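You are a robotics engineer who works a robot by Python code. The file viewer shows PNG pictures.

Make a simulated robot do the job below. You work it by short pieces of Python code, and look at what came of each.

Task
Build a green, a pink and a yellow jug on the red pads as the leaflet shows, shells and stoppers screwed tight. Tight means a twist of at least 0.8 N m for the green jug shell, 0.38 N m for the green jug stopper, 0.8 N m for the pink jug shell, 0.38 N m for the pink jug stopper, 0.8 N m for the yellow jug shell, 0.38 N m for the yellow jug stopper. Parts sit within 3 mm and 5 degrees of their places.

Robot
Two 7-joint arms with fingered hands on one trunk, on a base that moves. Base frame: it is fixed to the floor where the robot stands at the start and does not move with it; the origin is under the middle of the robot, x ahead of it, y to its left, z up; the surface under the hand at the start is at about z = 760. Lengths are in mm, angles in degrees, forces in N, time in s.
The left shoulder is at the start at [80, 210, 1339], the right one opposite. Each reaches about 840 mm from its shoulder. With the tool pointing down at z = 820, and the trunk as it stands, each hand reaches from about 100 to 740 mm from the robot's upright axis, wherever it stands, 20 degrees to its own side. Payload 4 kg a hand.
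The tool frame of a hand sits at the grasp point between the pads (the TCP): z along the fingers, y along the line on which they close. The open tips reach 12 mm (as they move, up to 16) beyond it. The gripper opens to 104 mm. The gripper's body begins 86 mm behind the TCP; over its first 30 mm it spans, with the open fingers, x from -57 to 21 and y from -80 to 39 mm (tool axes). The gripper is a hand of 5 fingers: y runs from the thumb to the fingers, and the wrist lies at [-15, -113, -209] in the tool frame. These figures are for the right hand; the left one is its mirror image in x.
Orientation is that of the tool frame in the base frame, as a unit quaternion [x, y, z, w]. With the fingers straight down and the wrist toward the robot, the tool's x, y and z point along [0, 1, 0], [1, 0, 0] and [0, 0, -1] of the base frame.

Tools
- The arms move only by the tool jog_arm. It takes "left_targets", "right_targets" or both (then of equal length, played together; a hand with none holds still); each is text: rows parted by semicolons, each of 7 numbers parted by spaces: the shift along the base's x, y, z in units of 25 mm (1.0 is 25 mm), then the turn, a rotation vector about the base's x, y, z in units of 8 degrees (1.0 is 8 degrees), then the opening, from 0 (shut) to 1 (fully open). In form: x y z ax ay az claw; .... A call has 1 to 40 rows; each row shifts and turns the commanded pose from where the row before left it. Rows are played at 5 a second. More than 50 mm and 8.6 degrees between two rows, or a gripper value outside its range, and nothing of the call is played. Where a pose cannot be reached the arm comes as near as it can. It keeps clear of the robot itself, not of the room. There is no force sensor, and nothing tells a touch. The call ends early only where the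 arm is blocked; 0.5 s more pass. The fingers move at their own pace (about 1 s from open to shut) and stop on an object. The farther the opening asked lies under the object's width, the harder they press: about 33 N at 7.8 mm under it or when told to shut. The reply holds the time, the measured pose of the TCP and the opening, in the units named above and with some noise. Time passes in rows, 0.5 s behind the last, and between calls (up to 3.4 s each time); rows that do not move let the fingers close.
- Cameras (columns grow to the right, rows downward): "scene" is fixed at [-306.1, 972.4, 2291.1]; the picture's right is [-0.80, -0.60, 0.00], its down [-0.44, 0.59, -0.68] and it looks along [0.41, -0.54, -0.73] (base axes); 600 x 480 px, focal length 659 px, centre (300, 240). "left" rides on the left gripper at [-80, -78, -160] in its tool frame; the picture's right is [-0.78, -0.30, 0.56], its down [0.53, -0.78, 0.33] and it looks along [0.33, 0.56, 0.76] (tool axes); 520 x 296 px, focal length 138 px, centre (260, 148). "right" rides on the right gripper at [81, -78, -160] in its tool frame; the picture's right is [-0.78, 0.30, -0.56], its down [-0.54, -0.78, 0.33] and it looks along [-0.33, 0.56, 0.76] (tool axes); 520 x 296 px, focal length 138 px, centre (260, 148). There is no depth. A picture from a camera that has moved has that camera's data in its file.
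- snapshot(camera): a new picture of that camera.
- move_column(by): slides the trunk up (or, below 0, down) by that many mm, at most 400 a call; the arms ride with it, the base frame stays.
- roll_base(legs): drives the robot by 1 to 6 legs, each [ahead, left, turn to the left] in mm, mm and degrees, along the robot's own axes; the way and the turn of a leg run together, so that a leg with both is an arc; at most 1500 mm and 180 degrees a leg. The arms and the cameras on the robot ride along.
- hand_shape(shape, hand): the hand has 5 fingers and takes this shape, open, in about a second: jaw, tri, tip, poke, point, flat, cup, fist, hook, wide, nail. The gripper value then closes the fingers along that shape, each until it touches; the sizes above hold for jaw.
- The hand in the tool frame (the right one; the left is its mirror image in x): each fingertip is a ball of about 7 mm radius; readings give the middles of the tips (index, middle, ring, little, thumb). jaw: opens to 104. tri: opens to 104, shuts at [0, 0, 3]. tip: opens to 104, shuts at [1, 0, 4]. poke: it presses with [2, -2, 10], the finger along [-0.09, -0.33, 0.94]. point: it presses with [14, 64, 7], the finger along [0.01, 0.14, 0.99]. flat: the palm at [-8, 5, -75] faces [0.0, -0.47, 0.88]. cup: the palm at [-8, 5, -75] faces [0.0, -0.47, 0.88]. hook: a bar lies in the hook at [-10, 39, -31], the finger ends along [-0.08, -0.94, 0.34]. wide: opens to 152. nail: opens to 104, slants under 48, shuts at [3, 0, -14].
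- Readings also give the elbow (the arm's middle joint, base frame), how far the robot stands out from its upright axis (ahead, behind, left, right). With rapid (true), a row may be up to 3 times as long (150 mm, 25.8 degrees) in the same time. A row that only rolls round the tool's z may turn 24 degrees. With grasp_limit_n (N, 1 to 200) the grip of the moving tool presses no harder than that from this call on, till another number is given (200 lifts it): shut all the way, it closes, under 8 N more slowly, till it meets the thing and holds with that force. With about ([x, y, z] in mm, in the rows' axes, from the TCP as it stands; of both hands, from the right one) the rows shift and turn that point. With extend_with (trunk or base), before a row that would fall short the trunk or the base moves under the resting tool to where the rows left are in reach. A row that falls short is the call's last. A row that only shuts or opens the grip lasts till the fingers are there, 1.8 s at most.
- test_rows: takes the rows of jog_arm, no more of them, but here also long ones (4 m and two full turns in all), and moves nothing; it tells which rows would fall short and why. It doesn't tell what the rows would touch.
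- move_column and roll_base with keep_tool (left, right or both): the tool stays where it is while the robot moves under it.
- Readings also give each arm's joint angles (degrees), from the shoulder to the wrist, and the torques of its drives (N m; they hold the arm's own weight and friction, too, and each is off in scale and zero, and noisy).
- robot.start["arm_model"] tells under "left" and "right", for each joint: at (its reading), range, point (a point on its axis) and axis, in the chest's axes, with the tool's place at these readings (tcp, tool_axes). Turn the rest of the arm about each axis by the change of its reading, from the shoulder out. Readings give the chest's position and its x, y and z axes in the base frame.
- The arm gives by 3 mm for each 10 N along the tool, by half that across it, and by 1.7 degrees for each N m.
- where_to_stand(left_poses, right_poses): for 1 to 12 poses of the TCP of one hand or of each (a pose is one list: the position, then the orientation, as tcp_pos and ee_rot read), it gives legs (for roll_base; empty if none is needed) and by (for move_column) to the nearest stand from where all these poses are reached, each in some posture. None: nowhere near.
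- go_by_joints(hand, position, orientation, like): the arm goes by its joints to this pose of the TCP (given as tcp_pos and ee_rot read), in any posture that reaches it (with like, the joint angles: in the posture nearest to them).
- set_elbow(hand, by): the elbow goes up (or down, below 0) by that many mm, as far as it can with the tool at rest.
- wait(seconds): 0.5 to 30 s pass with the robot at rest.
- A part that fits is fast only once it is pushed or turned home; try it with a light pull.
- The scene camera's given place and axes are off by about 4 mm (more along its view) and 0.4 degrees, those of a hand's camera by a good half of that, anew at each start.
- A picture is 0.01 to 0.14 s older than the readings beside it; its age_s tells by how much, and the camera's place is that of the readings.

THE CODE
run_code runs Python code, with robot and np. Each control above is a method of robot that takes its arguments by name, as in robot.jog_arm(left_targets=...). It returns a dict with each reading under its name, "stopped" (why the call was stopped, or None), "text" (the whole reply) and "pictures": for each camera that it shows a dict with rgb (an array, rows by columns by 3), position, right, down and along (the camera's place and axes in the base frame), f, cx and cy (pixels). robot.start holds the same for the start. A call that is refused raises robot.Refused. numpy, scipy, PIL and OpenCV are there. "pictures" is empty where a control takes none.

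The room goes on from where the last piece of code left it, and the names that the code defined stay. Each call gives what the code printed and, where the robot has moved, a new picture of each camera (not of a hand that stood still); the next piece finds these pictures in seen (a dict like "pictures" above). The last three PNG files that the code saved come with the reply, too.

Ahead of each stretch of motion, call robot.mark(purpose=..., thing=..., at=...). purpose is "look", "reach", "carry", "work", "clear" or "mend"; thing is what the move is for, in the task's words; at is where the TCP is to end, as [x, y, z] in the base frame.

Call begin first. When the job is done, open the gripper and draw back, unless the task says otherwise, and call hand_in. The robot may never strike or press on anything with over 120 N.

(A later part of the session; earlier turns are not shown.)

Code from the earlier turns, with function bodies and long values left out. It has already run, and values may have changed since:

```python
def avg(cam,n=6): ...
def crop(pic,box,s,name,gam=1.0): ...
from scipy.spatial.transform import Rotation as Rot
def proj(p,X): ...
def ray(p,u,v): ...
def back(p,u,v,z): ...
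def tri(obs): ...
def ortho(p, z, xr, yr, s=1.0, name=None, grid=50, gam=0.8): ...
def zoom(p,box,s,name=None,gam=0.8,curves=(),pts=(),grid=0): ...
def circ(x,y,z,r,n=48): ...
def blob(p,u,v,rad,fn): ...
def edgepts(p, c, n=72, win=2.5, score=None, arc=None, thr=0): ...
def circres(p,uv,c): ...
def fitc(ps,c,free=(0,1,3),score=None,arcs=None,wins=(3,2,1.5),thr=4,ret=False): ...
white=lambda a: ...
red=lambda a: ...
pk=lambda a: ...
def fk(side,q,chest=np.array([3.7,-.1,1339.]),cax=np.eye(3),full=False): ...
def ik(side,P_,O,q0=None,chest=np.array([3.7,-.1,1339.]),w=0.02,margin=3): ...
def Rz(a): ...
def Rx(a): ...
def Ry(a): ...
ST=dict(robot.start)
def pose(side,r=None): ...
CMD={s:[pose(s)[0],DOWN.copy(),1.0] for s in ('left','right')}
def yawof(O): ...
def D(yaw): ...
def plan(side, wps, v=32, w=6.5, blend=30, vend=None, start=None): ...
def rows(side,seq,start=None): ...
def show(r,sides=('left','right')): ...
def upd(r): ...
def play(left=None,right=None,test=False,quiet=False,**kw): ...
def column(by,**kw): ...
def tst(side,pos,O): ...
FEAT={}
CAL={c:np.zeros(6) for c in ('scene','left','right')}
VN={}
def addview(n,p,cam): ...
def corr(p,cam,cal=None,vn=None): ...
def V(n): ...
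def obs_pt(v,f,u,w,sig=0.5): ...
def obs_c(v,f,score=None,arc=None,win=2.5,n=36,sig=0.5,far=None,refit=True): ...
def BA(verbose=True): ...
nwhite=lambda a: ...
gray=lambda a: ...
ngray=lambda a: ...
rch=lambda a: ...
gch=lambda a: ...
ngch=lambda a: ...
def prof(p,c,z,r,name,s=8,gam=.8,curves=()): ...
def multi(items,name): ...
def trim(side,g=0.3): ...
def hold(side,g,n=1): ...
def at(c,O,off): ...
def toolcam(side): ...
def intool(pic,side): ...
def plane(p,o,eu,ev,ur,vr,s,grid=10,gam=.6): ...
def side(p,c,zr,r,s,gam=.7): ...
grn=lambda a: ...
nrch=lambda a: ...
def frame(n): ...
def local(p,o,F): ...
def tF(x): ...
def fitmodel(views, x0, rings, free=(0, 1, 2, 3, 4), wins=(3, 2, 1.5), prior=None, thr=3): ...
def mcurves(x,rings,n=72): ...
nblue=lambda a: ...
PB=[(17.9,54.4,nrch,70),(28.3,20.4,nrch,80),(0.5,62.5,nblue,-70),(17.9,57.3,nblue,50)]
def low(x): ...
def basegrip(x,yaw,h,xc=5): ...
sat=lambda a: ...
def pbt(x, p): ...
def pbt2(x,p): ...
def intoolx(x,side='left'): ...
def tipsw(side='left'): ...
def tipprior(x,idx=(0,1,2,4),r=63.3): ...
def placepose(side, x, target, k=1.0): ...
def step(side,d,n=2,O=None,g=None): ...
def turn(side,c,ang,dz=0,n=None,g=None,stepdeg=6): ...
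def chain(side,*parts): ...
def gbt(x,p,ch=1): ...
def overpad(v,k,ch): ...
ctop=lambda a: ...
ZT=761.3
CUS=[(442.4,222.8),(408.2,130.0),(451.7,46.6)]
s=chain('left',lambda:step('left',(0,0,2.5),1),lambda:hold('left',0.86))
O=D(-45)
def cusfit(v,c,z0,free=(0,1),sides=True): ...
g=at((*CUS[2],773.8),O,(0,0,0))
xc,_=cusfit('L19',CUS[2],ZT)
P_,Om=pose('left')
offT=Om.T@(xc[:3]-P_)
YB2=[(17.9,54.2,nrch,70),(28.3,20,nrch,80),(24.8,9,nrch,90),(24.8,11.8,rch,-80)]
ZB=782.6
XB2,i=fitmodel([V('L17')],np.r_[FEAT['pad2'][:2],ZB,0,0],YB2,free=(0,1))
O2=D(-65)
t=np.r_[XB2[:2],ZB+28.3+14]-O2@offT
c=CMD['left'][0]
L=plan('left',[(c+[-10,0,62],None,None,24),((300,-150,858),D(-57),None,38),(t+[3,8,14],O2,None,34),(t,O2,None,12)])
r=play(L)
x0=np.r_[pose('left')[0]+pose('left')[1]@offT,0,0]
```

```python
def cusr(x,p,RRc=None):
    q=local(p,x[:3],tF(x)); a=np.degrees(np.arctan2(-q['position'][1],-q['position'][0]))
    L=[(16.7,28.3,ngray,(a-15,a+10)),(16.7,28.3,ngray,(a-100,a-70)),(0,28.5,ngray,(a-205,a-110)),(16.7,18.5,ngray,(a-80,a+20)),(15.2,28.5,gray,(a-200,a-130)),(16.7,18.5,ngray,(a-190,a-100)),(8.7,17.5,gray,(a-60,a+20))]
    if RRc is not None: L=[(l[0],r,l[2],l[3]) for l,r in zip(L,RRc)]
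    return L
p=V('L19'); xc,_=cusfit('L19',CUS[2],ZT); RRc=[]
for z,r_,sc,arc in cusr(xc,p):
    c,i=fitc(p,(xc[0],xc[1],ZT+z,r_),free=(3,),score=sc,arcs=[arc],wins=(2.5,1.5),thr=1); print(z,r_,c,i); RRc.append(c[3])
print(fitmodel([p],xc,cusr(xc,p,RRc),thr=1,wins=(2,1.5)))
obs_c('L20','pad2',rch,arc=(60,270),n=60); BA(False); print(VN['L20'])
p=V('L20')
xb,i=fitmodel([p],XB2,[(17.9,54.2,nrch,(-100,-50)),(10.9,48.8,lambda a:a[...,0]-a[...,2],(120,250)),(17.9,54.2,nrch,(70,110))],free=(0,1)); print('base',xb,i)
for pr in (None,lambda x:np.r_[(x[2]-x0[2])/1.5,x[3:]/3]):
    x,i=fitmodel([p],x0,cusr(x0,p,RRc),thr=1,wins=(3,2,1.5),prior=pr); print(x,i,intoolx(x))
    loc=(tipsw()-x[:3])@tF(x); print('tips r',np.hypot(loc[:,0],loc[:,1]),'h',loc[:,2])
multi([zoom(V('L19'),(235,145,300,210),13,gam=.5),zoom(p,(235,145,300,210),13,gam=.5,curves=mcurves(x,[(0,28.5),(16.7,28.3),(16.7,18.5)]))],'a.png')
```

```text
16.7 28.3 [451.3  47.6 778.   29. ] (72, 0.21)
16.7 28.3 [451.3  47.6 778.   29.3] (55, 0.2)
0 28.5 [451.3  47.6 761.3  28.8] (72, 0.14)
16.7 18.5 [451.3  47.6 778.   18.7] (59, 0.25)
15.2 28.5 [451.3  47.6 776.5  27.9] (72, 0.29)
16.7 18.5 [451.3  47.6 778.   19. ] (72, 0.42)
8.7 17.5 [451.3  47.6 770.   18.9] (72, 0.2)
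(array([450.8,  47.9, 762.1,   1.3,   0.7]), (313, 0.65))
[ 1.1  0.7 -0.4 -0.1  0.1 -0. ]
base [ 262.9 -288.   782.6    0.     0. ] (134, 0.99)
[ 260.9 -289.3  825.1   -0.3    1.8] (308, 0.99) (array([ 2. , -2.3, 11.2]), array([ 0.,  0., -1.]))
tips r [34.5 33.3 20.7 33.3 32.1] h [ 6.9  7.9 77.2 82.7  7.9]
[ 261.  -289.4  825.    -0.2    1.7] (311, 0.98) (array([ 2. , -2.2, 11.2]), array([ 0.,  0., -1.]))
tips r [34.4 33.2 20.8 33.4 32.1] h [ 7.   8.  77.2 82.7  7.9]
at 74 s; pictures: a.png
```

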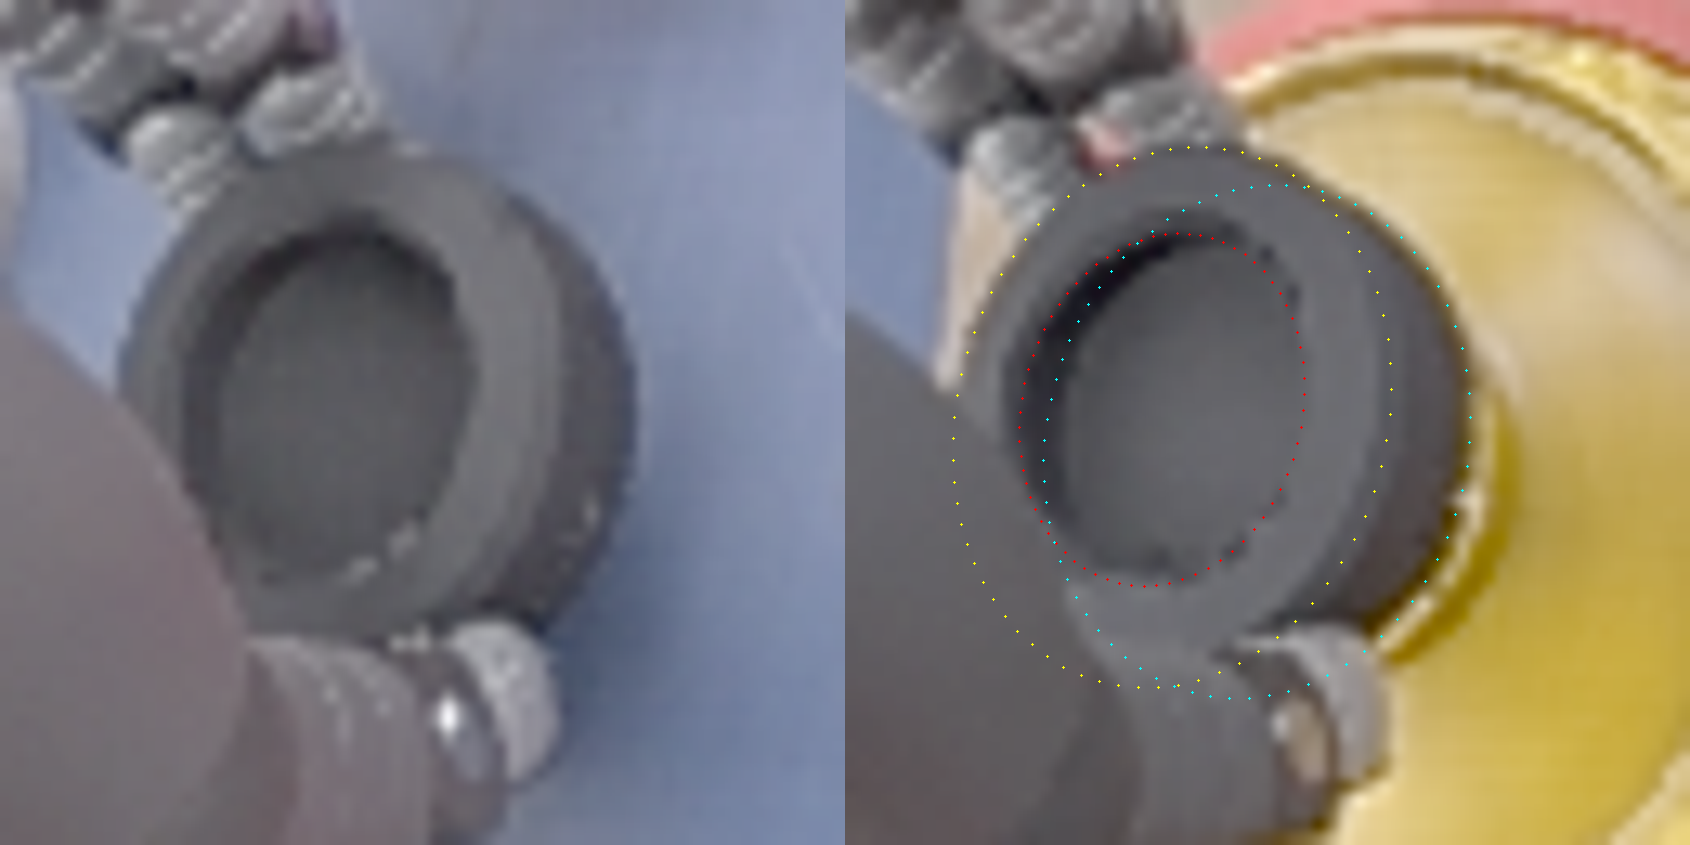

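```python
t,O2=placepose('left',x,(262.2,-288.1,804),0.5)
r=play(plan('left',[(t+[0,0,12],O2,None,7),(t,O2,None,5)])); print(r['left_fingertips'])
addview('L21',avg('left',3),'left'); obs_c('L21','pad2',rch,arc=(60,270),n=60); BA(False); p=V('L21')
x0=np.r_[pose('left')[0]+pose('left')[1]@[2,-2.2,11.2],0,0]
x,i=fitmodel([p],x0,cusr(x0,p,RRc),thr=1,wins=(3,2,1.5)); print(x0,x,i,intoolx(x))
zoom(p,(225,125,335,235),10,'a.png',gam=.6,curves=mcurves(x,[(0,28.5),(16.7,28.3)]))
```

```text
t 75.4 stopped: None
left tcp [ 260.5 -291.5  821.4] yaw -65.0 err [-0.6 -1.4  5.6] rot err [-0.2  0.1 -0. ] grip 45.1 
   q [-41.0, 34.2, -50.3, 66.3, 9.9, -55.4, 25.6] elbow [209.1, 119.0, 1016.2] 
   tq [-0.06, 7.49, 2.3, 1.72, -0.13, 0.6, -0.24]
chest [2.7, -0.3, 1268.3] base [1.5, 0.6, 0.1]
[[-8.9, 27.9, 4.3], [8.5, 30.0, 3.9], [24.6, -4.4, -65.4], [37.3, -5.7, -70.6], [-0.4, -34.8, 3.1]]
[ 261.5 -288.7  810.2    0.     0. ] [ 261.7 -288.3  811.2    2.2    2.2] (331, 0.75) (array([ 2.3, -2.5, 10.2]), array([ 0. ,  0.1, -1. ]))
at 75 s; pictures: scene, left, a.png
```

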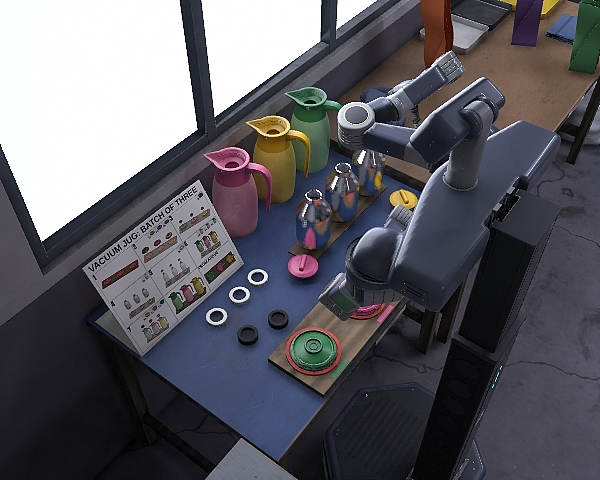

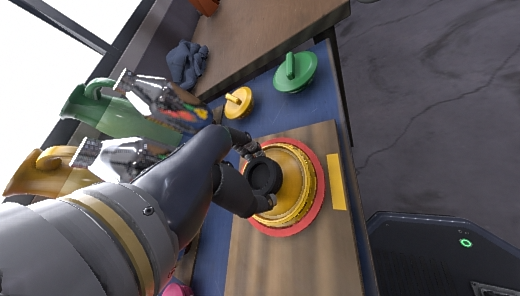

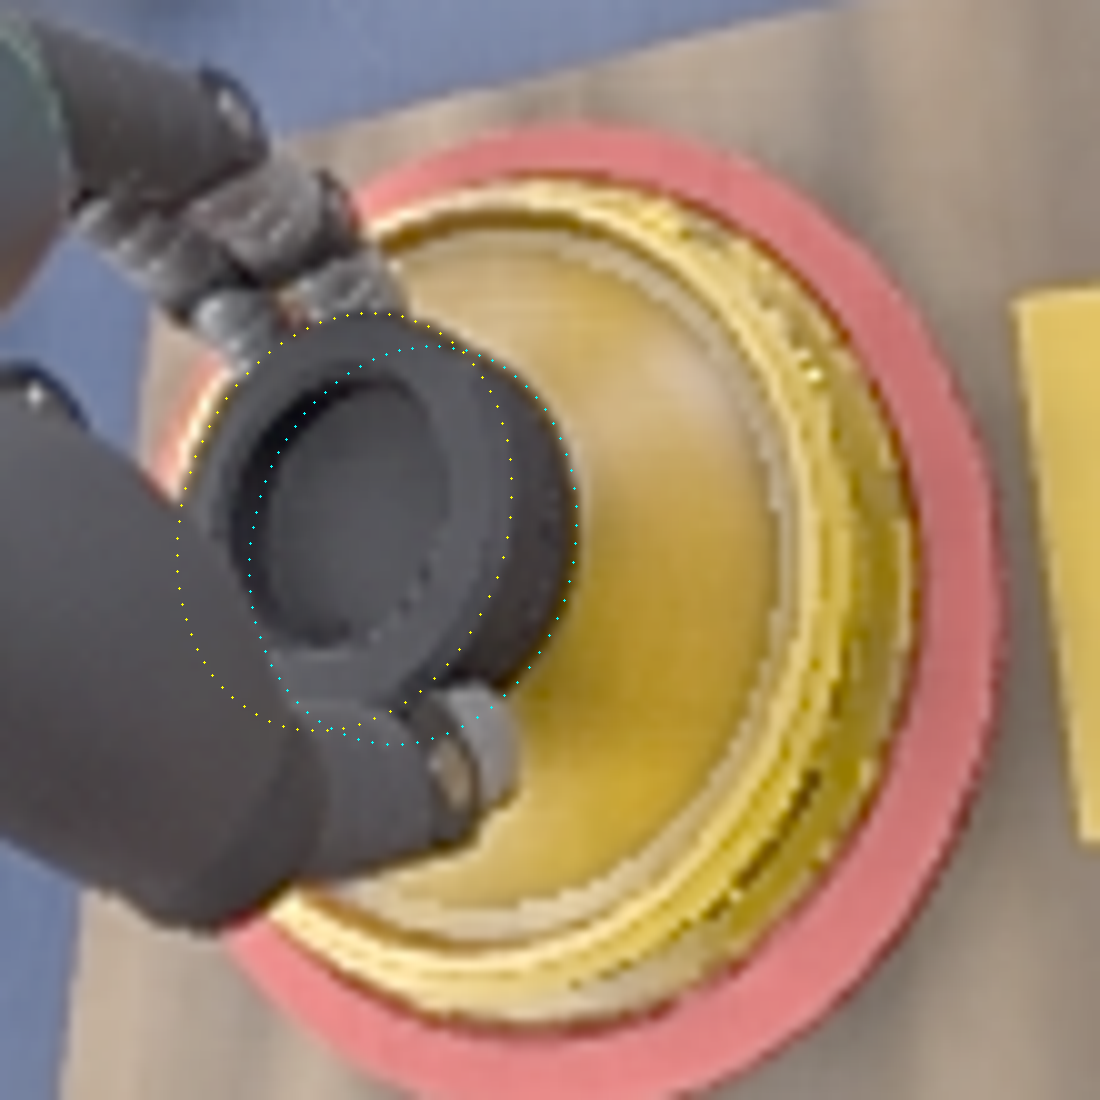

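```python
for f in ('gbi','gri','bcb','bc','pad0','pad1','pad2','sealo0','lc'): print(f,FEAT[f])
print(CAL)
# yellow base on its pad, rings from several views
for nm,z,r_,sc in [('small in',807.5,9,nrch),('boss in',811,20,nrch),('ring in',800.5,54.2,nrch)]:
    print(nm,fitc([V('L17'),V('L3' if 0 else 'L17')],(261.5,-288.3,z,r_),free=(2,),score=sc,arcs=[(-120,20)]*2,wins=(2,1.5)))
# pink base on its pad seen close from L18/L19 and L12/L13
multi([zoom(V('L18'),(375,30,520,225),6,gam=.7),zoom(V('L13'),(245,30,325,110),10,gam=.7)],'a.png')
zoom(V('L18'),(255,218,315,285),16,'b.png',gam=.4)
multi([zoom(V('L10'),(240,95,275,135),20,gam=.4),zoom(V('L11'),(232,88,267,128),20,gam=.4)],'c.png')
```

```text
gbi [384.  363.8 789.7  20.4]
gri [383.9 363.8 779.2  54.6]
bcb [348.9 250.9 762. ]
bc [348.9 250.9 776.2]
pad0 [261.7 161.6 786.3  75.1]
pad1 [261.8 -63.5 786.3  75. ]
pad2 [ 262.1 -288.3  786.3   75.2]
sealo0 [552.9 228.5 772.2  30.1]
lc [622.8  27.2 766.1]
{'scene': array([-2.1, -3.2,  2.3, -0.1, -0. , -0.2]), 'left': array([ 0.5, -2.1, -2.3, -0.1,  0.2,  0. ]), 'right': array([0.8, 2.4, 3. , 0.2, 0.1, 0.1])}
small in (array([ 261.5, -288.3,  808.7,    9. ]), (144, 0.22))
boss in (array([ 261.5, -288.3,  810.7,   20. ]), (144, 0.22))
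ring in (array([ 261.5, -288.3,  800.2,   54.2]), (144, 0.29))
at 75 s; pictures: a.png, b.png, c.png
```

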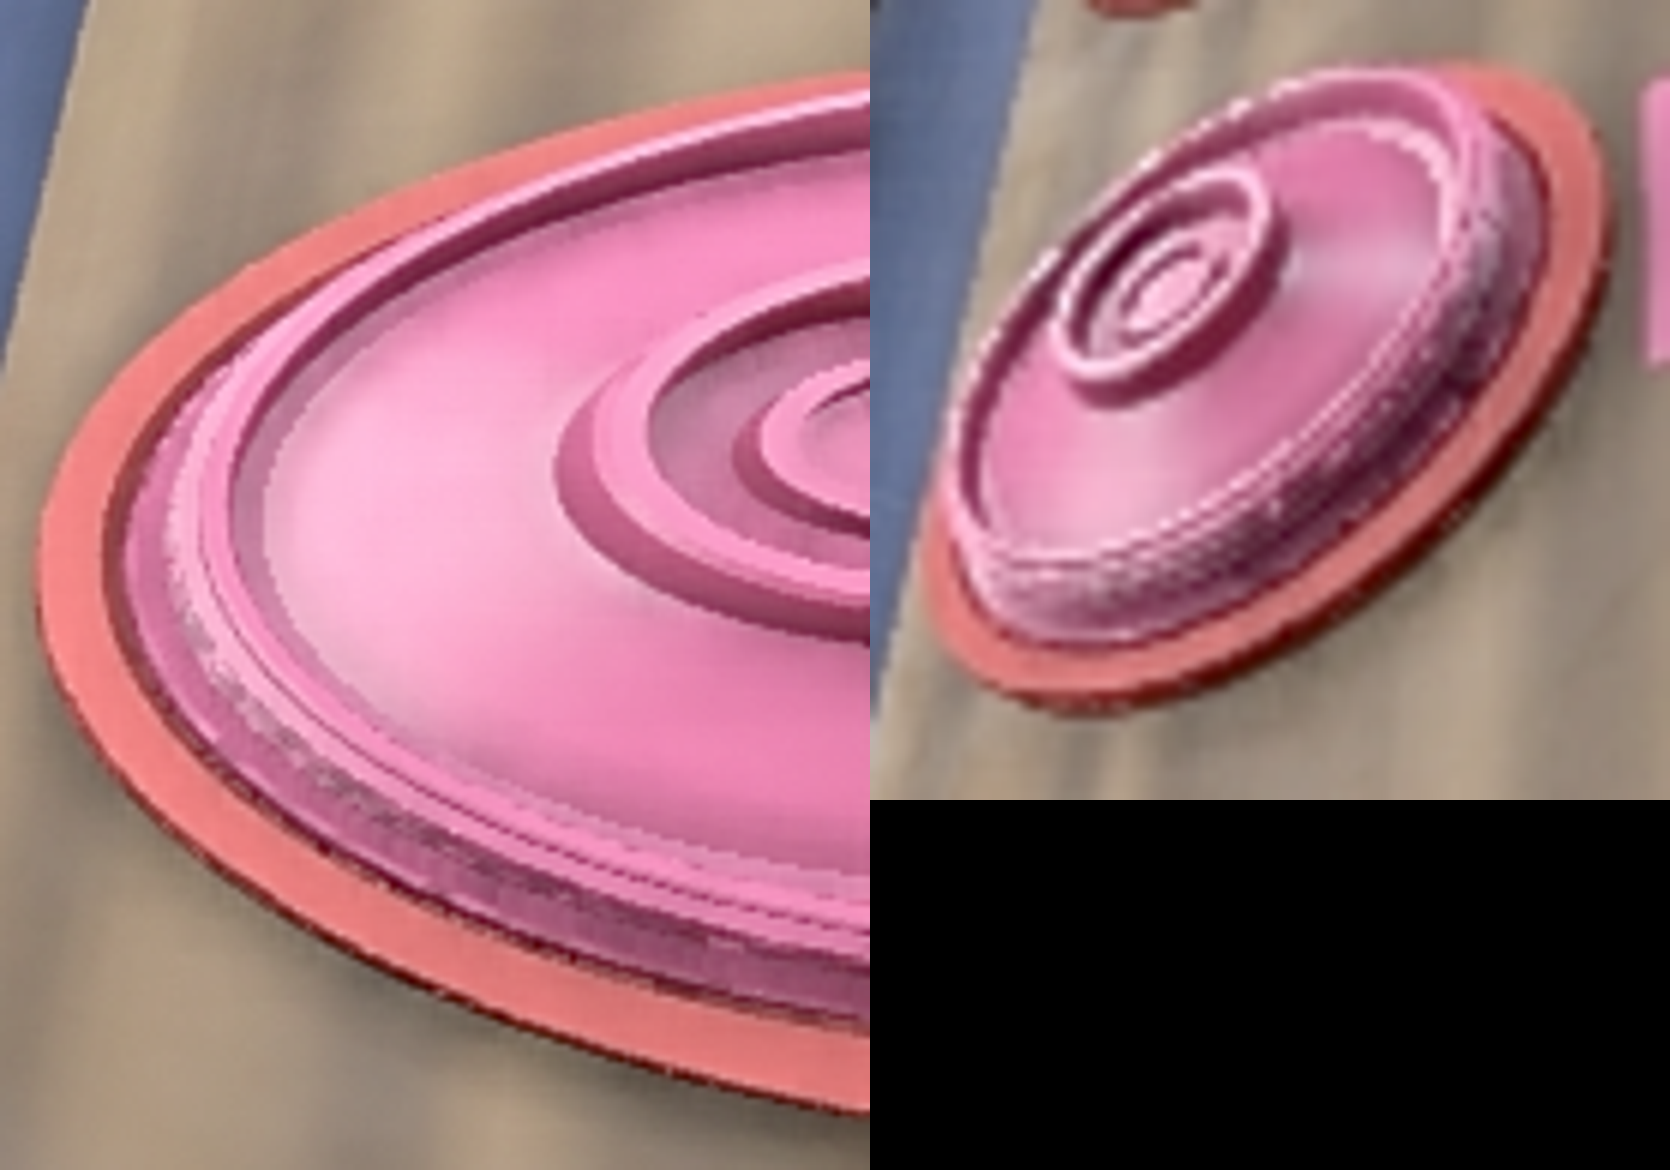

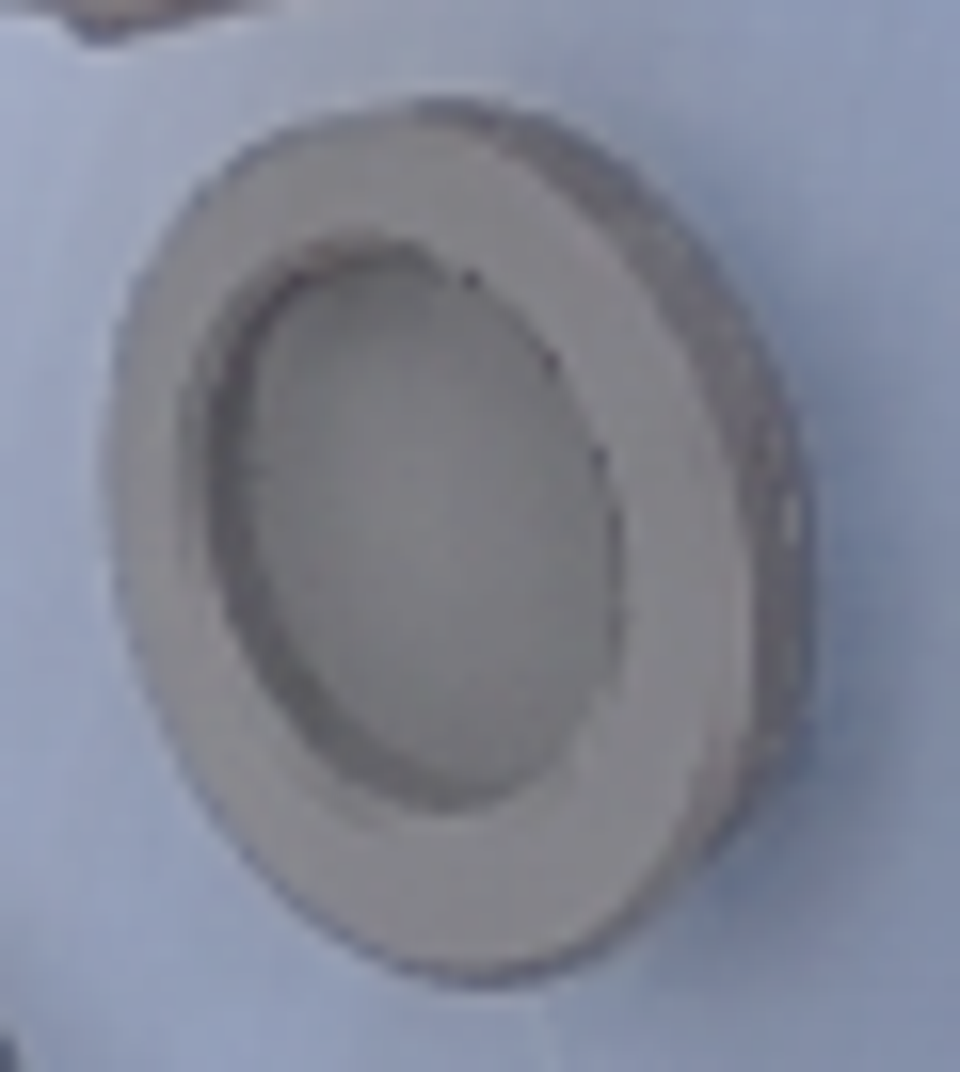

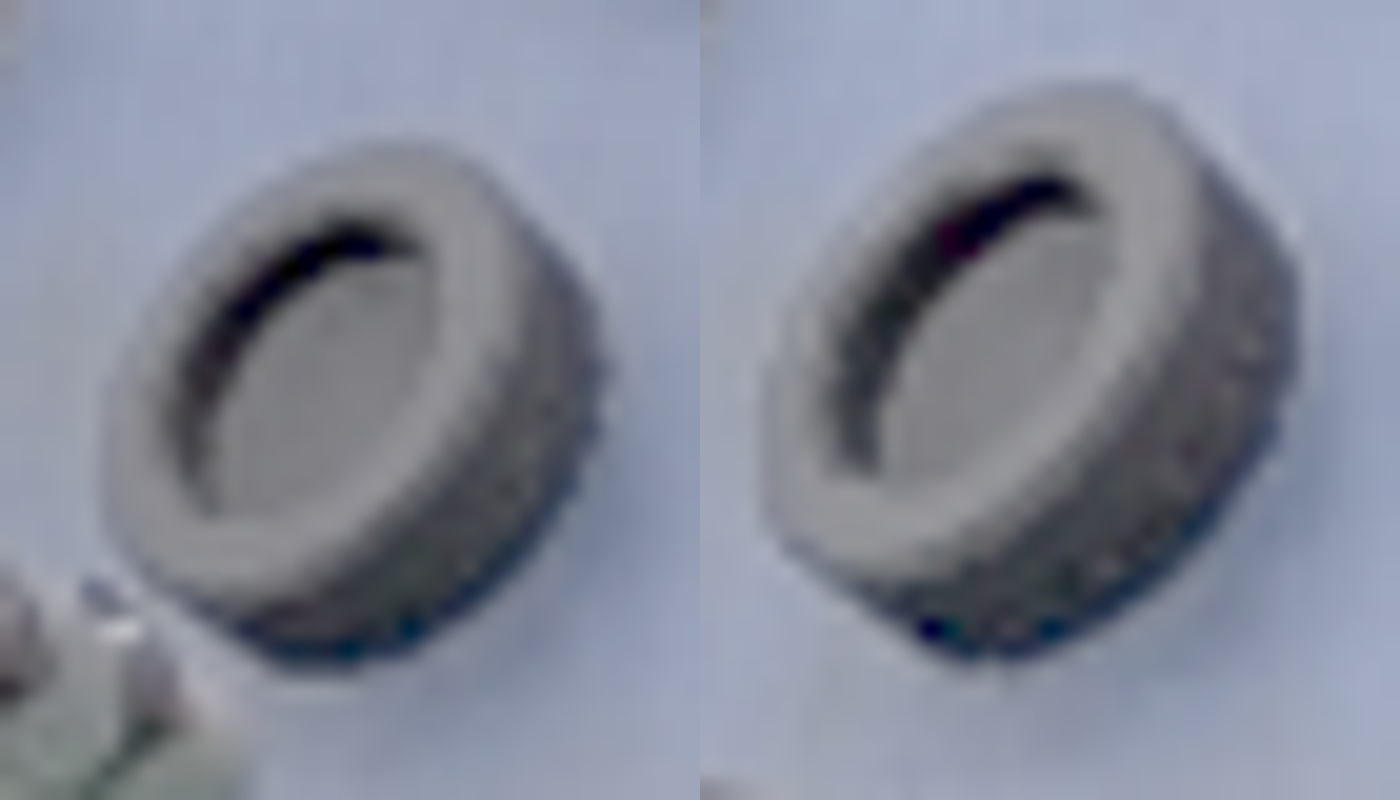

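```python
robot.mark(purpose='work',thing='cushion',at=[261,-290,816])
r=play(step('left',(0,0,-5),3,g=0.25),grasp_limit_n=30); print(r['left_fingertips'])
def cuscheck(v,k):
    addview(v,avg('left',3),'left'); a=yawof(pose('left')[1])+65
    obs_c(v,'pad%d'%k,rch,arc=(a+60,a+270),n=60); BA(False); p=V(v)
    x0=np.r_[pose('left')[0]+pose('left')[1]@[2,-2.2,10.5],0,0]
    x,i=fitmodel([p],x0,cusr(x0,p,RRc),thr=1,wins=(3,2,1.5)); print('cushion',x,i,intoolx(x),'view',VN[v])
    zoom(p,(225,125,335,235),9,'a.png',gam=.6,curves=mcurves(x,[(0,28.5),(16.7,28.3)]))
    return x
x=cuscheck('L22',2)
```

```text
t 76.2 stopped: None
left tcp [ 260.3 -292.3  819.2] yaw -65.2 err [-0.8 -2.2  8.4] rot err [-0.2  0.2 -0.2] grip 43.1 
   q [-41.2, 34.3, -50.2, 65.7, 10.0, -55.0, 25.5] elbow [209.4, 116.9, 1013.2] 
   tq [0.9, 4.42, 1.11, 0.18, -0.25, 0.21, -0.22]
chest [2.3, 0.1, 1268.2] base [1.5, 0.6, 0.1]
[[-8.9, 27.9, 4.3], [8.5, 30.0, 3.9], [24.6, -4.4, -65.4], [37.3, -5.7, -70.6], [-0.4, -34.8, 3.1]]
cushion [ 259.7 -286.2  815.     5.9    2.2] (336, 0.93) (array([ 2. , -5.9,  4.2]), array([-0. ,  0.1, -1. ])) view [ 0.4 -0.1 -0.4 -0.   0.  -0. ]
at 76 s; pictures: scene, a.png
```

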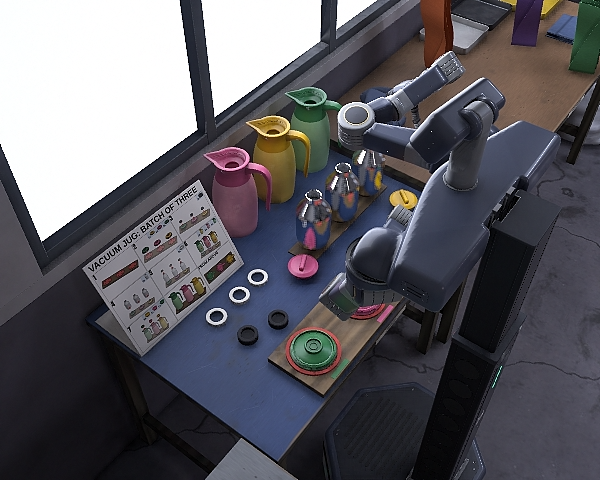

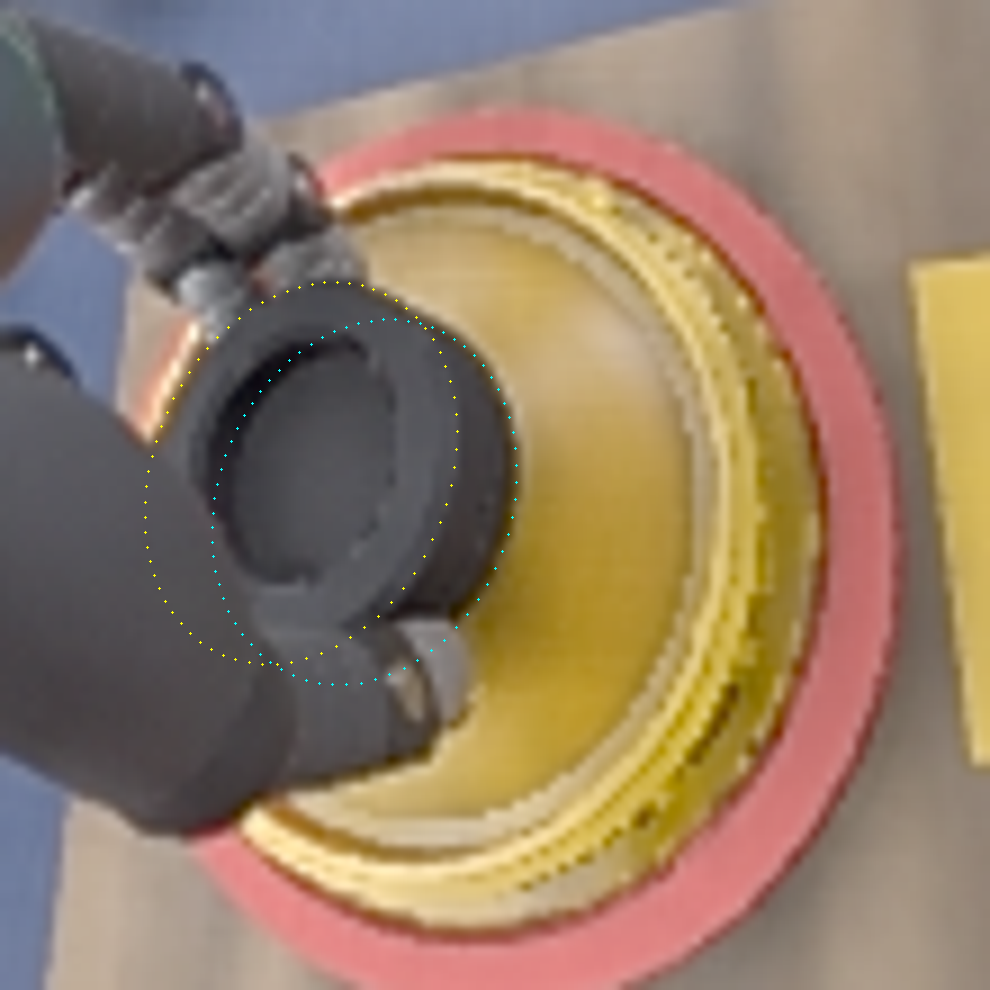

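```python
def basefit(v,c,ch=0):
    p=V(v); a=np.degrees(np.arctan2(c[1]-p['position'][1],c[0]-p['position'][0]))
    s=(lambda im:im[...,0]-im[...,2]) if ch==0 else (lambda im:im[...,1]-im[...,0]) if ch==1 else sat
    n=ngch if ch==1 else nrch
    return fitmodel([p],(c[0],c[1],ZB,0,0),[(17.9,54.2,n,(a-100,a-50)),(10.9,48.6,s,(a+100,a+290)),(17.9,54.2,n,(a+70,a+95))],free=(0,1),wins=(2,1.5))
for v in ('L17','L20','L21','L22'):
    p=V(v); print(v,'base',basefit(v,(262,-288)),'foot',fitc(p,(262,-288,ZB+10.9,48.6),score=lambda a:a[...,0]-a[...,2],arcs=[(70,280)],wins=(2,1.5)),'pad',fitc(p,FEAT['pad2'],score=rch,arcs=[(60,290)],wins=(2,1.5)))
    if v>'L20':
        print('   cushion bottom',fitc(p,(262,-288,810.7,28.7),free=(0,1),score=ngray,arcs=[(160,280)],wins=(2,1.5)),'top',fitc(p,(262,-288,827.4,28.8),free=(0,1),score=ngray,arcs=[(-80,5)],wins=(2,1.5)))
multi([ortho(V(v),810.7,(215,315),(-338,-238),8,grid=10,gam=.5) for v in ('L21','L22')],'a.png')
multi([ortho(V(v),827.4,(215,315),(-338,-238),8,grid=10,gam=.4) for v in ('L21','L22')],'b.png')
```

```text
L17 base (array([ 262. , -289.1,  782.6,    0. ,    0. ]), (132, 0.46)) foot (array([ 262.7, -289.4,  793.5,   49. ]), (58, 0.27)) pad (array([ 262.1, -288.5,  786.3,   75.1]), (72, 0.19))
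L20 base (array([ 262.9, -288.5,  782.6,    0. ,    0. ]), (132, 0.95)) foot (array([ 264. , -288.6,  793.5,   49.6]), (61, 0.26)) pad (array([ 262.3, -288.4,  786.3,   75.3]), (72, 0.17))
L21 base (array([ 262.6, -288.5,  782.6,    0. ,    0. ]), (118, 0.74)) foot (array([ 263.3, -288.5,  793.5,   49.1]), (64, 0.28)) pad (array([ 262.1, -288.4,  786.3,   75.1]), (72, 0.16))
   cushion bottom (array([ 262.3, -289.2,  810.7,   28.7]), (60, 0.16)) top (array([ 261.7, -289.6,  827.4,   28.8]), (60, 0.4))
L22 base (array([ 263. , -288.6,  782.6,    0. ,    0. ]), (122, 0.92)) foot (array([ 263.8, -288.4,  793.5,   49.4]), (63, 0.16)) pad (array([ 262.3, -288.4,  786.3,   75.2]), (72, 0.18))
   cushion bottom (array([ 262.1, -289.1,  810.7,   28.7]), (61, 0.27)) top (array([ 262.3, -289.7,  827.4,   28.8]), (62, 0.43))
at 76 s; pictures: a.png, b.png
```

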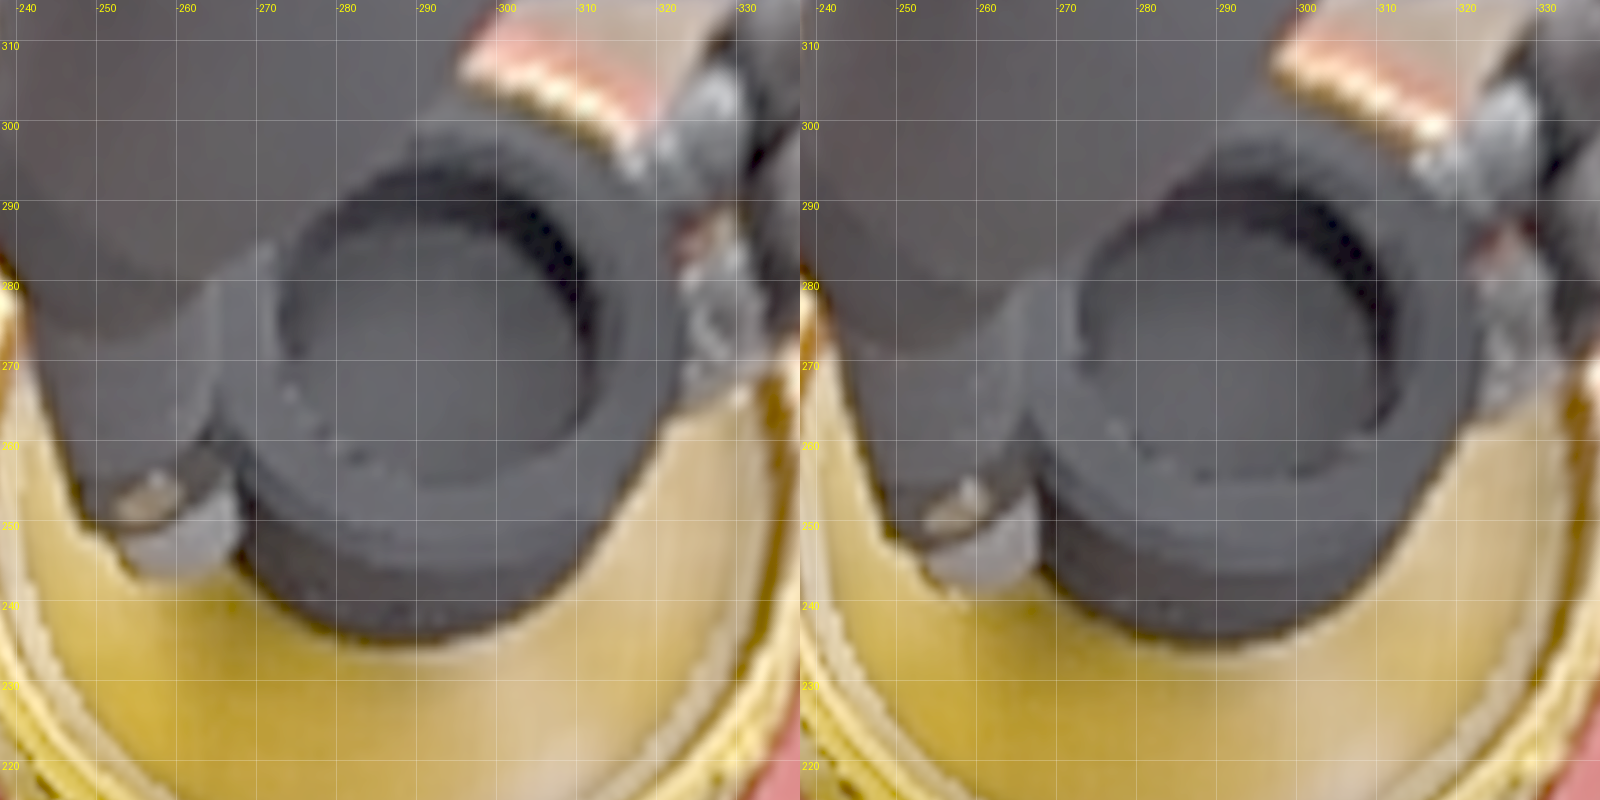

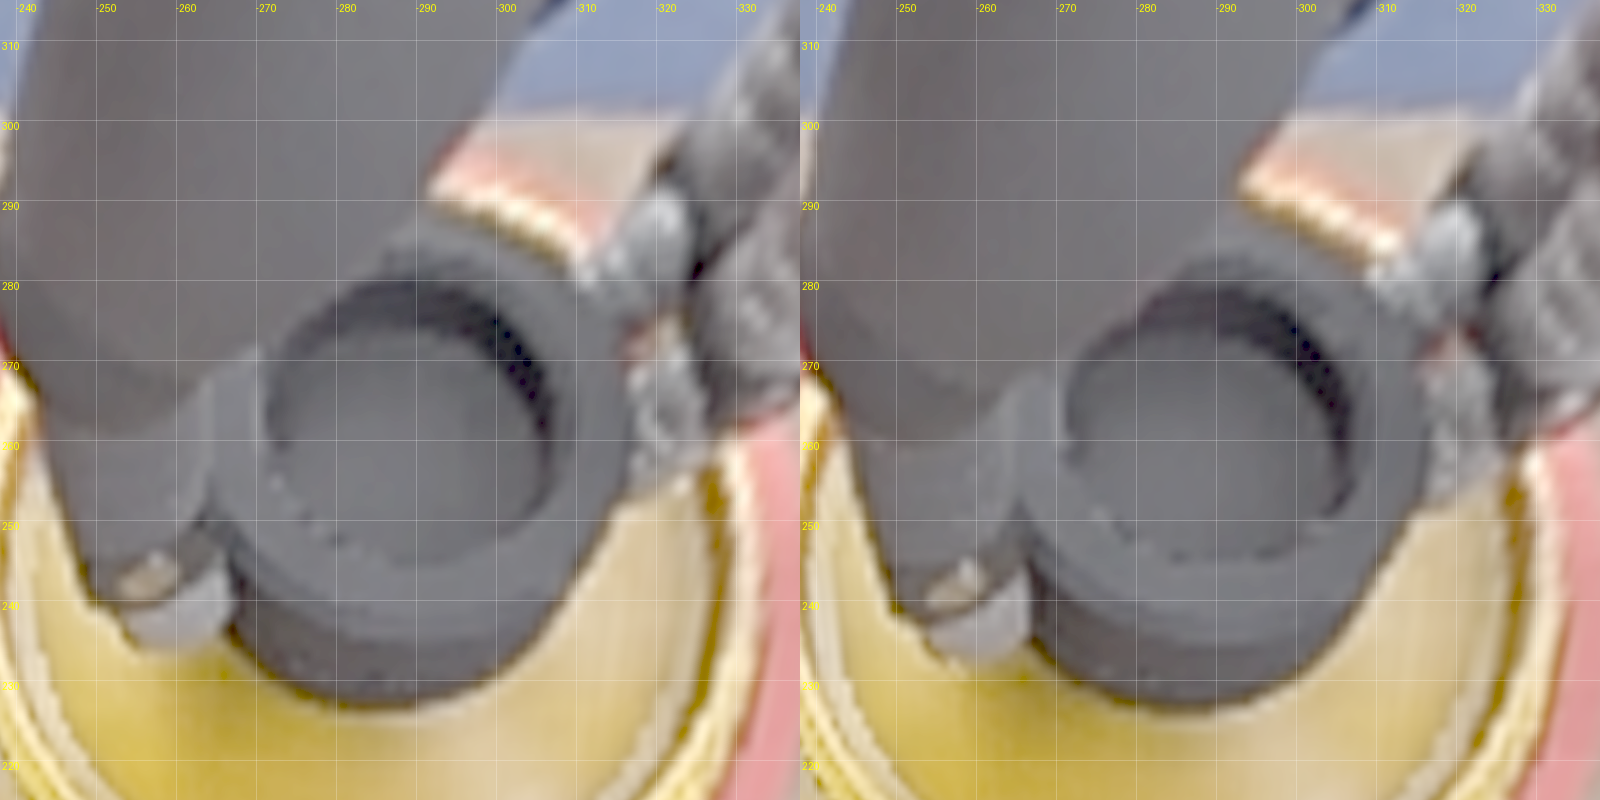

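```python
def jac(side,q):
    P0,O0=fk(side,q); J=np.zeros((6,7))
    for i in range(7):
        qq=np.array(q,float); qq[i]+=0.01; P1,O1=fk(side,qq)
        J[:3,i]=(P1-P0)/1000/np.radians(0.01); J[3:,i]=Rot.from_matrix(O1@O0.T).as_rotvec()/np.radians(0.01)
    return J
def force(side,q,dt,tors=False):
    J=jac(side,q); W=np.diag(1/np.array([.4,.5,.35,.3,.15,.15,.05]))
    A=-J.T[:,[0,1,2,5]] if tors else -J.T[:,:3]
    f=np.linalg.lstsq(W@A,W@np.array(dt),rcond=None)[0]; return f,np.array(dt)-A@f
q=[-41.2, 34.3, -50.2, 65.7, 10.0, -55.0, 25.5]
t0=np.array([0.55, 9.56, 3.43, 3.97, -0.29, 1.22, -0.06])
print(force('left',q,np.array([0.9, 4.42, 1.11, 0.18, -0.25, 0.21, -0.22])-t0),force('left',q,np.array([-0.06, 7.49, 2.3, 1.72, -0.13, 0.6, -0.24])-t0))
q=[7.0, -25.8, -40.7, 104.9, 2.1, -46.9, -24.7]
print(force('left',q,np.array([-0.07, -2.14, -0.4, 2.0, 0.2, 0.0, -0.28])-[0.82, -0.4, -1.75, 4.19, 0.42, 1.07, -0.05]))
print(np.array2string(jac('left',[-41.2, 34.3, -50.2, 65.7, 10.0, -55.0, 25.5]),precision=2))
```

```text
(array([-0.5,  0.3, 10.9]), array([ 0.2, -0.3, -0.9,  0.3, -0.2,  0.1, -0.1])) (array([ 0. , -0.2,  5.6]), array([-0.6,  0.6, -0.3, -0.1, -0. ,  0. , -0.1]))
(array([ 2.6, -2.9,  3.9]), array([-0.7, -0.2,  0.4,  0. ,  0.2,  0.1, -0.1]))
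[[ 0.5   0.34  0.25 -0.17 -0.21 -0.02 -0.03]
 [ 0.18 -0.3  -0.04 -0.2  -0.02 -0.21 -0.03]
 [ 0.    0.47  0.15  0.37 -0.03  0.11  0.01]
 [-0.   -0.66 -0.43 -0.9  -0.08 -0.96 -0.27]
 [-0.   -0.75  0.37 -0.06  1.   -0.07  0.55]
 [ 1.   -0.    0.83 -0.44  0.01 -0.27  0.79]]
at 76 s; pictures: none, as the robot has not moved
```

```python
def tq(side='left'): return np.array(ST[side+'_joint torques'])
def qq(side='left'): return np.array(ST[side+'_joint angles'])
r=play(step('left',(0.5,2.5,-8),4,g=0.2),grasp_limit_n=33); print(r['left_fingertips'])
print(force('left',qq(),tq()-t0))
addview('L23',avg('left',3),'left'); obs_c('L23','pad2',rch,arc=(60,270),n=60); BA(False); p=V('L23')
print('base',basefit('L23',(262,-288)))
print('   cushion bottom',fitc(p,(262,-288,810.7,28.7),free=(0,1),score=ngray,arcs=[(160,280)],wins=(3,2,1.5)),'top',fitc(p,(262,-288,827.4,28.8),free=(0,1),score=ngray,arcs=[(-80,5)],wins=(3,2,1.5)))
multi([ortho(V(v),810.7,(215,315),(-338,-238),8,grid=10,gam=.5) for v in ('L22','L23')],'a.png')
```

```text
t 77.2 stopped: None
left tcp [ 260.9 -291.5  816.4] yaw -65.2 err [-0.7 -3.9 13.6] rot err [-1.1  0.  -0.2] grip 41.0 
   q [-40.9, 33.3, -50.3, 65.6, 9.0, -53.2, 25.7] elbow [208.2, 120.6, 1009.1] 
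   tq [1.34, 2.59, 0.35, -1.42, 0.03, -1.57, -0.5]
chest [0.7, -0.8, 1268.1] base [1.5, 0.6, 0.1]
[[-8.5, 27.2, 4.4], [9.6, 29.3, 3.2], [24.6, -4.4, -65.4], [37.3, -5.7, -70.6], [-0.4, -34.8, 3.1]]
(array([ 1. , -8.5, 10.2]), array([-0.2,  0.7, -1. ,  0. , -0. ,  0.1, -0.2]))
base (array([ 263.3, -288.7,  782.6,    0. ,    0. ]), (114, 0.92))
   cushion bottom (array([ 260.1, -287.5,  810.7,   28.7]), (60, 0.14)) top (array([ 262.7, -286.5,  827.4,   28.8]), (54, 0.68))
at 77 s; pictures: scene, left, a.png
```

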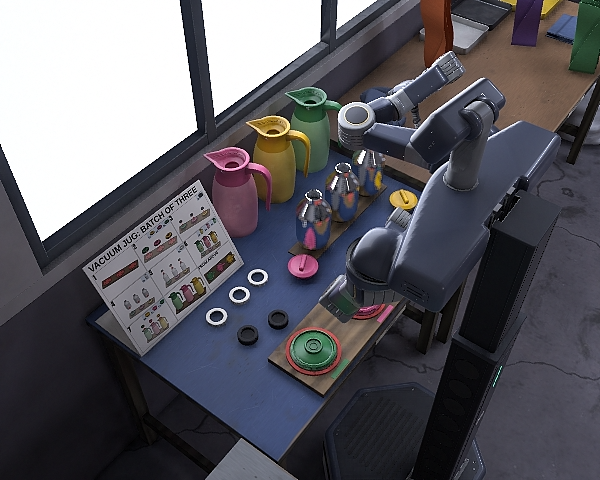

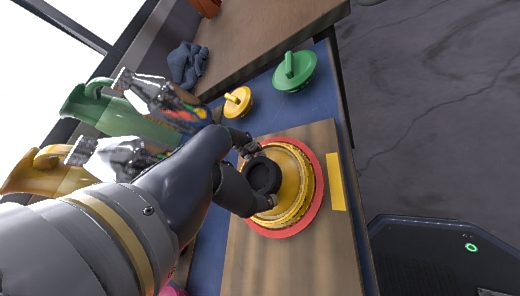

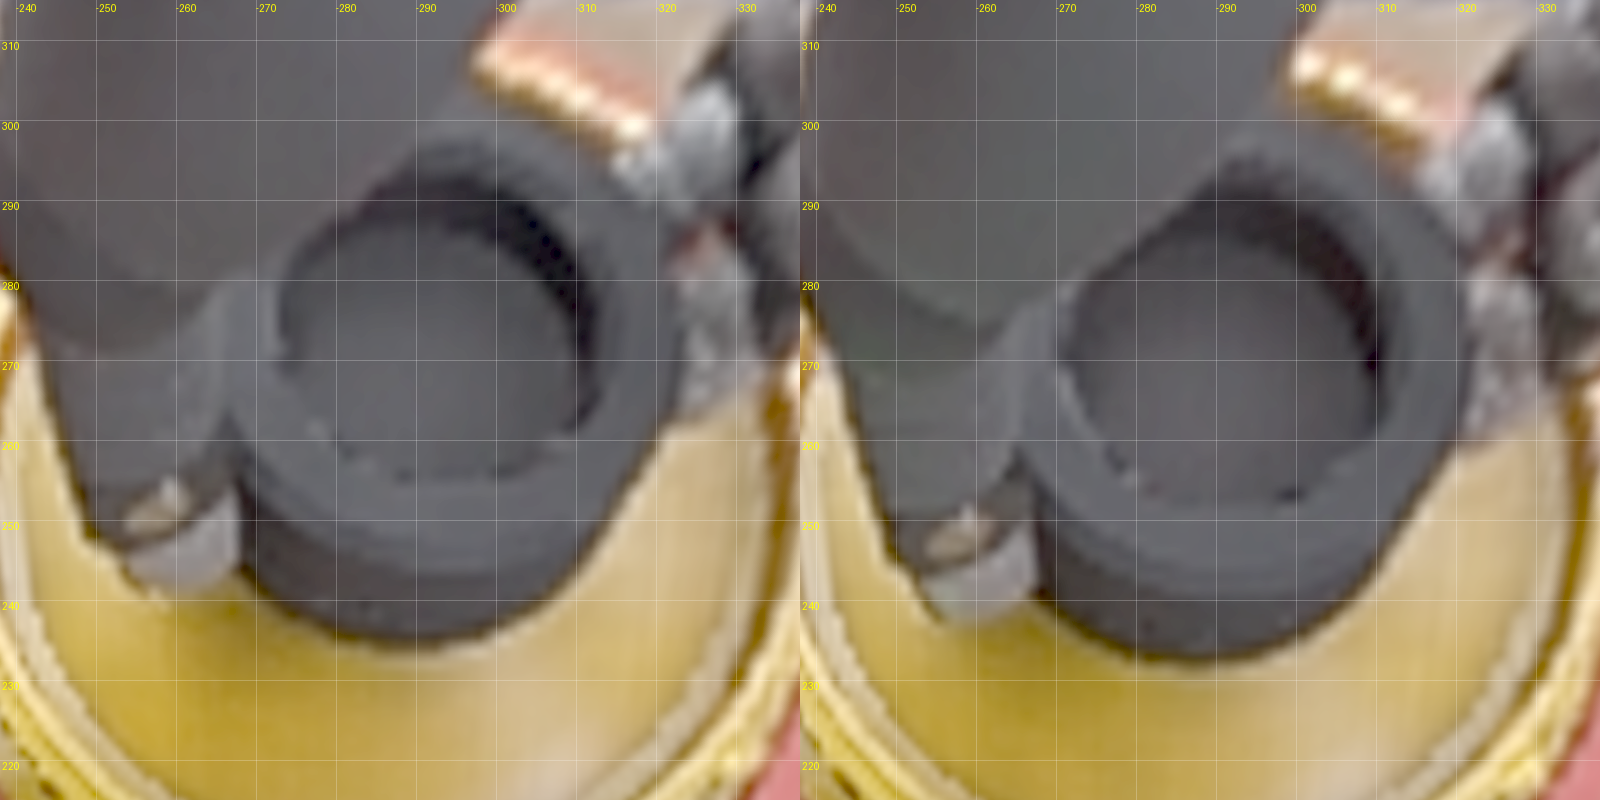

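```python
def cusz(v,c):
    p=V(v); a=np.degrees(np.arctan2(c[1]-p['position'][1],c[0]-p['position'][0]))
    return fitc(p,(c[0],c[1],808,28.7),free=(2,),score=ngray,arcs=[(a+175,a+290)],wins=(4,2,1.5))
print([cusz(v,(262.8,-288.6)) for v in ('L21','L22','L23')])
r=play(step('left',(0,-2.5,-2),2)); print(force('left',qq(),tq()-t0))
addview('L24',avg('left',2),'left'); obs_c('L24','pad2',rch,arc=(60,270),n=60)
r=play(step('left',(0,0,19),4)); print(force('left',qq(),tq()-t0))
addview('L25',avg('left',2),'left'); obs_c('L25','pad2',rch,arc=(60,270),n=60); BA(False)
for v in ('L24','L25'): print(v,basefit(v,(262,-288)),cusz(v,(262.8,-288.6)))
multi([ortho(V(v),810.7,(185,315),(-358,-218),6,grid=10,gam=.5) for v in ('L24','L25')],'a.png')
```

```text
[(array([ 262.8, -288.6,  809.3,   28.7]), (61, 0.31)), (array([ 262.8, -288.6,  808.8,   28.7]), (61, 0.43)), (array([ 262.8, -288.6,  805.2,   28.7]), (63, 0.16))]
t 77.7 stopped: None
left tcp [ 261.  -292.   812.8] yaw -65.2 err [-0.6 -1.9 12. ] rot err [-1.   0.1 -0.2] grip 41.4 
   q [-41.3, 33.8, -50.2, 64.9, 9.4, -53.2, 25.7] elbow [203.7, 115.7, 1010.6] 
   tq [0.78, 2.18, 0.12, -2.22, 0.03, -0.99, -0.38]
chest [1.1, 2.3, 1268.7] base [1.5, 0.6, 0.1]
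(array([ 0.1, -3. , 15. ]), array([-0.2,  0.6, -1. ,  0. , -0.1,  0.1, -0.1]))
t 79.0 stopped: None
left tcp [ 261.2 -290.6  818.6] yaw -65.0 err [-0.4 -0.5 -1.2] rot err [-0.1  0.3 -0. ] grip 40.7 
   q [-40.8, 33.7, -50.1, 66.5, 9.4, -55.3, 25.3] elbow [209.4, 118.3, 1012.6] 
   tq [0.74, 10.36, 3.76, 3.84, -0.28, 0.89, -0.17]
chest [3.0, -1.6, 1268.1] base [1.5, 0.5, 0.1]
(array([-0.2, -2.2, -1.5]), array([-0.3,  0.7,  0.1, -0.2,  0.1, -0. , -0.1]))
L24 (array([ 263.4, -288.9,  782.6,    0. ,    0. ]), (116, 0.96)) (array([ 262.8, -288.6,  805. ,   28.7]), (63, 0.29))
L25 (array([ 265.3, -288.5,  782.6,    0. ,    0. ]), (118, 1.17)) (array([ 262.8, -288.6,  811.9,   28.7]), (69, 1.03))
at 79 s; pictures: scene, left, a.png
```

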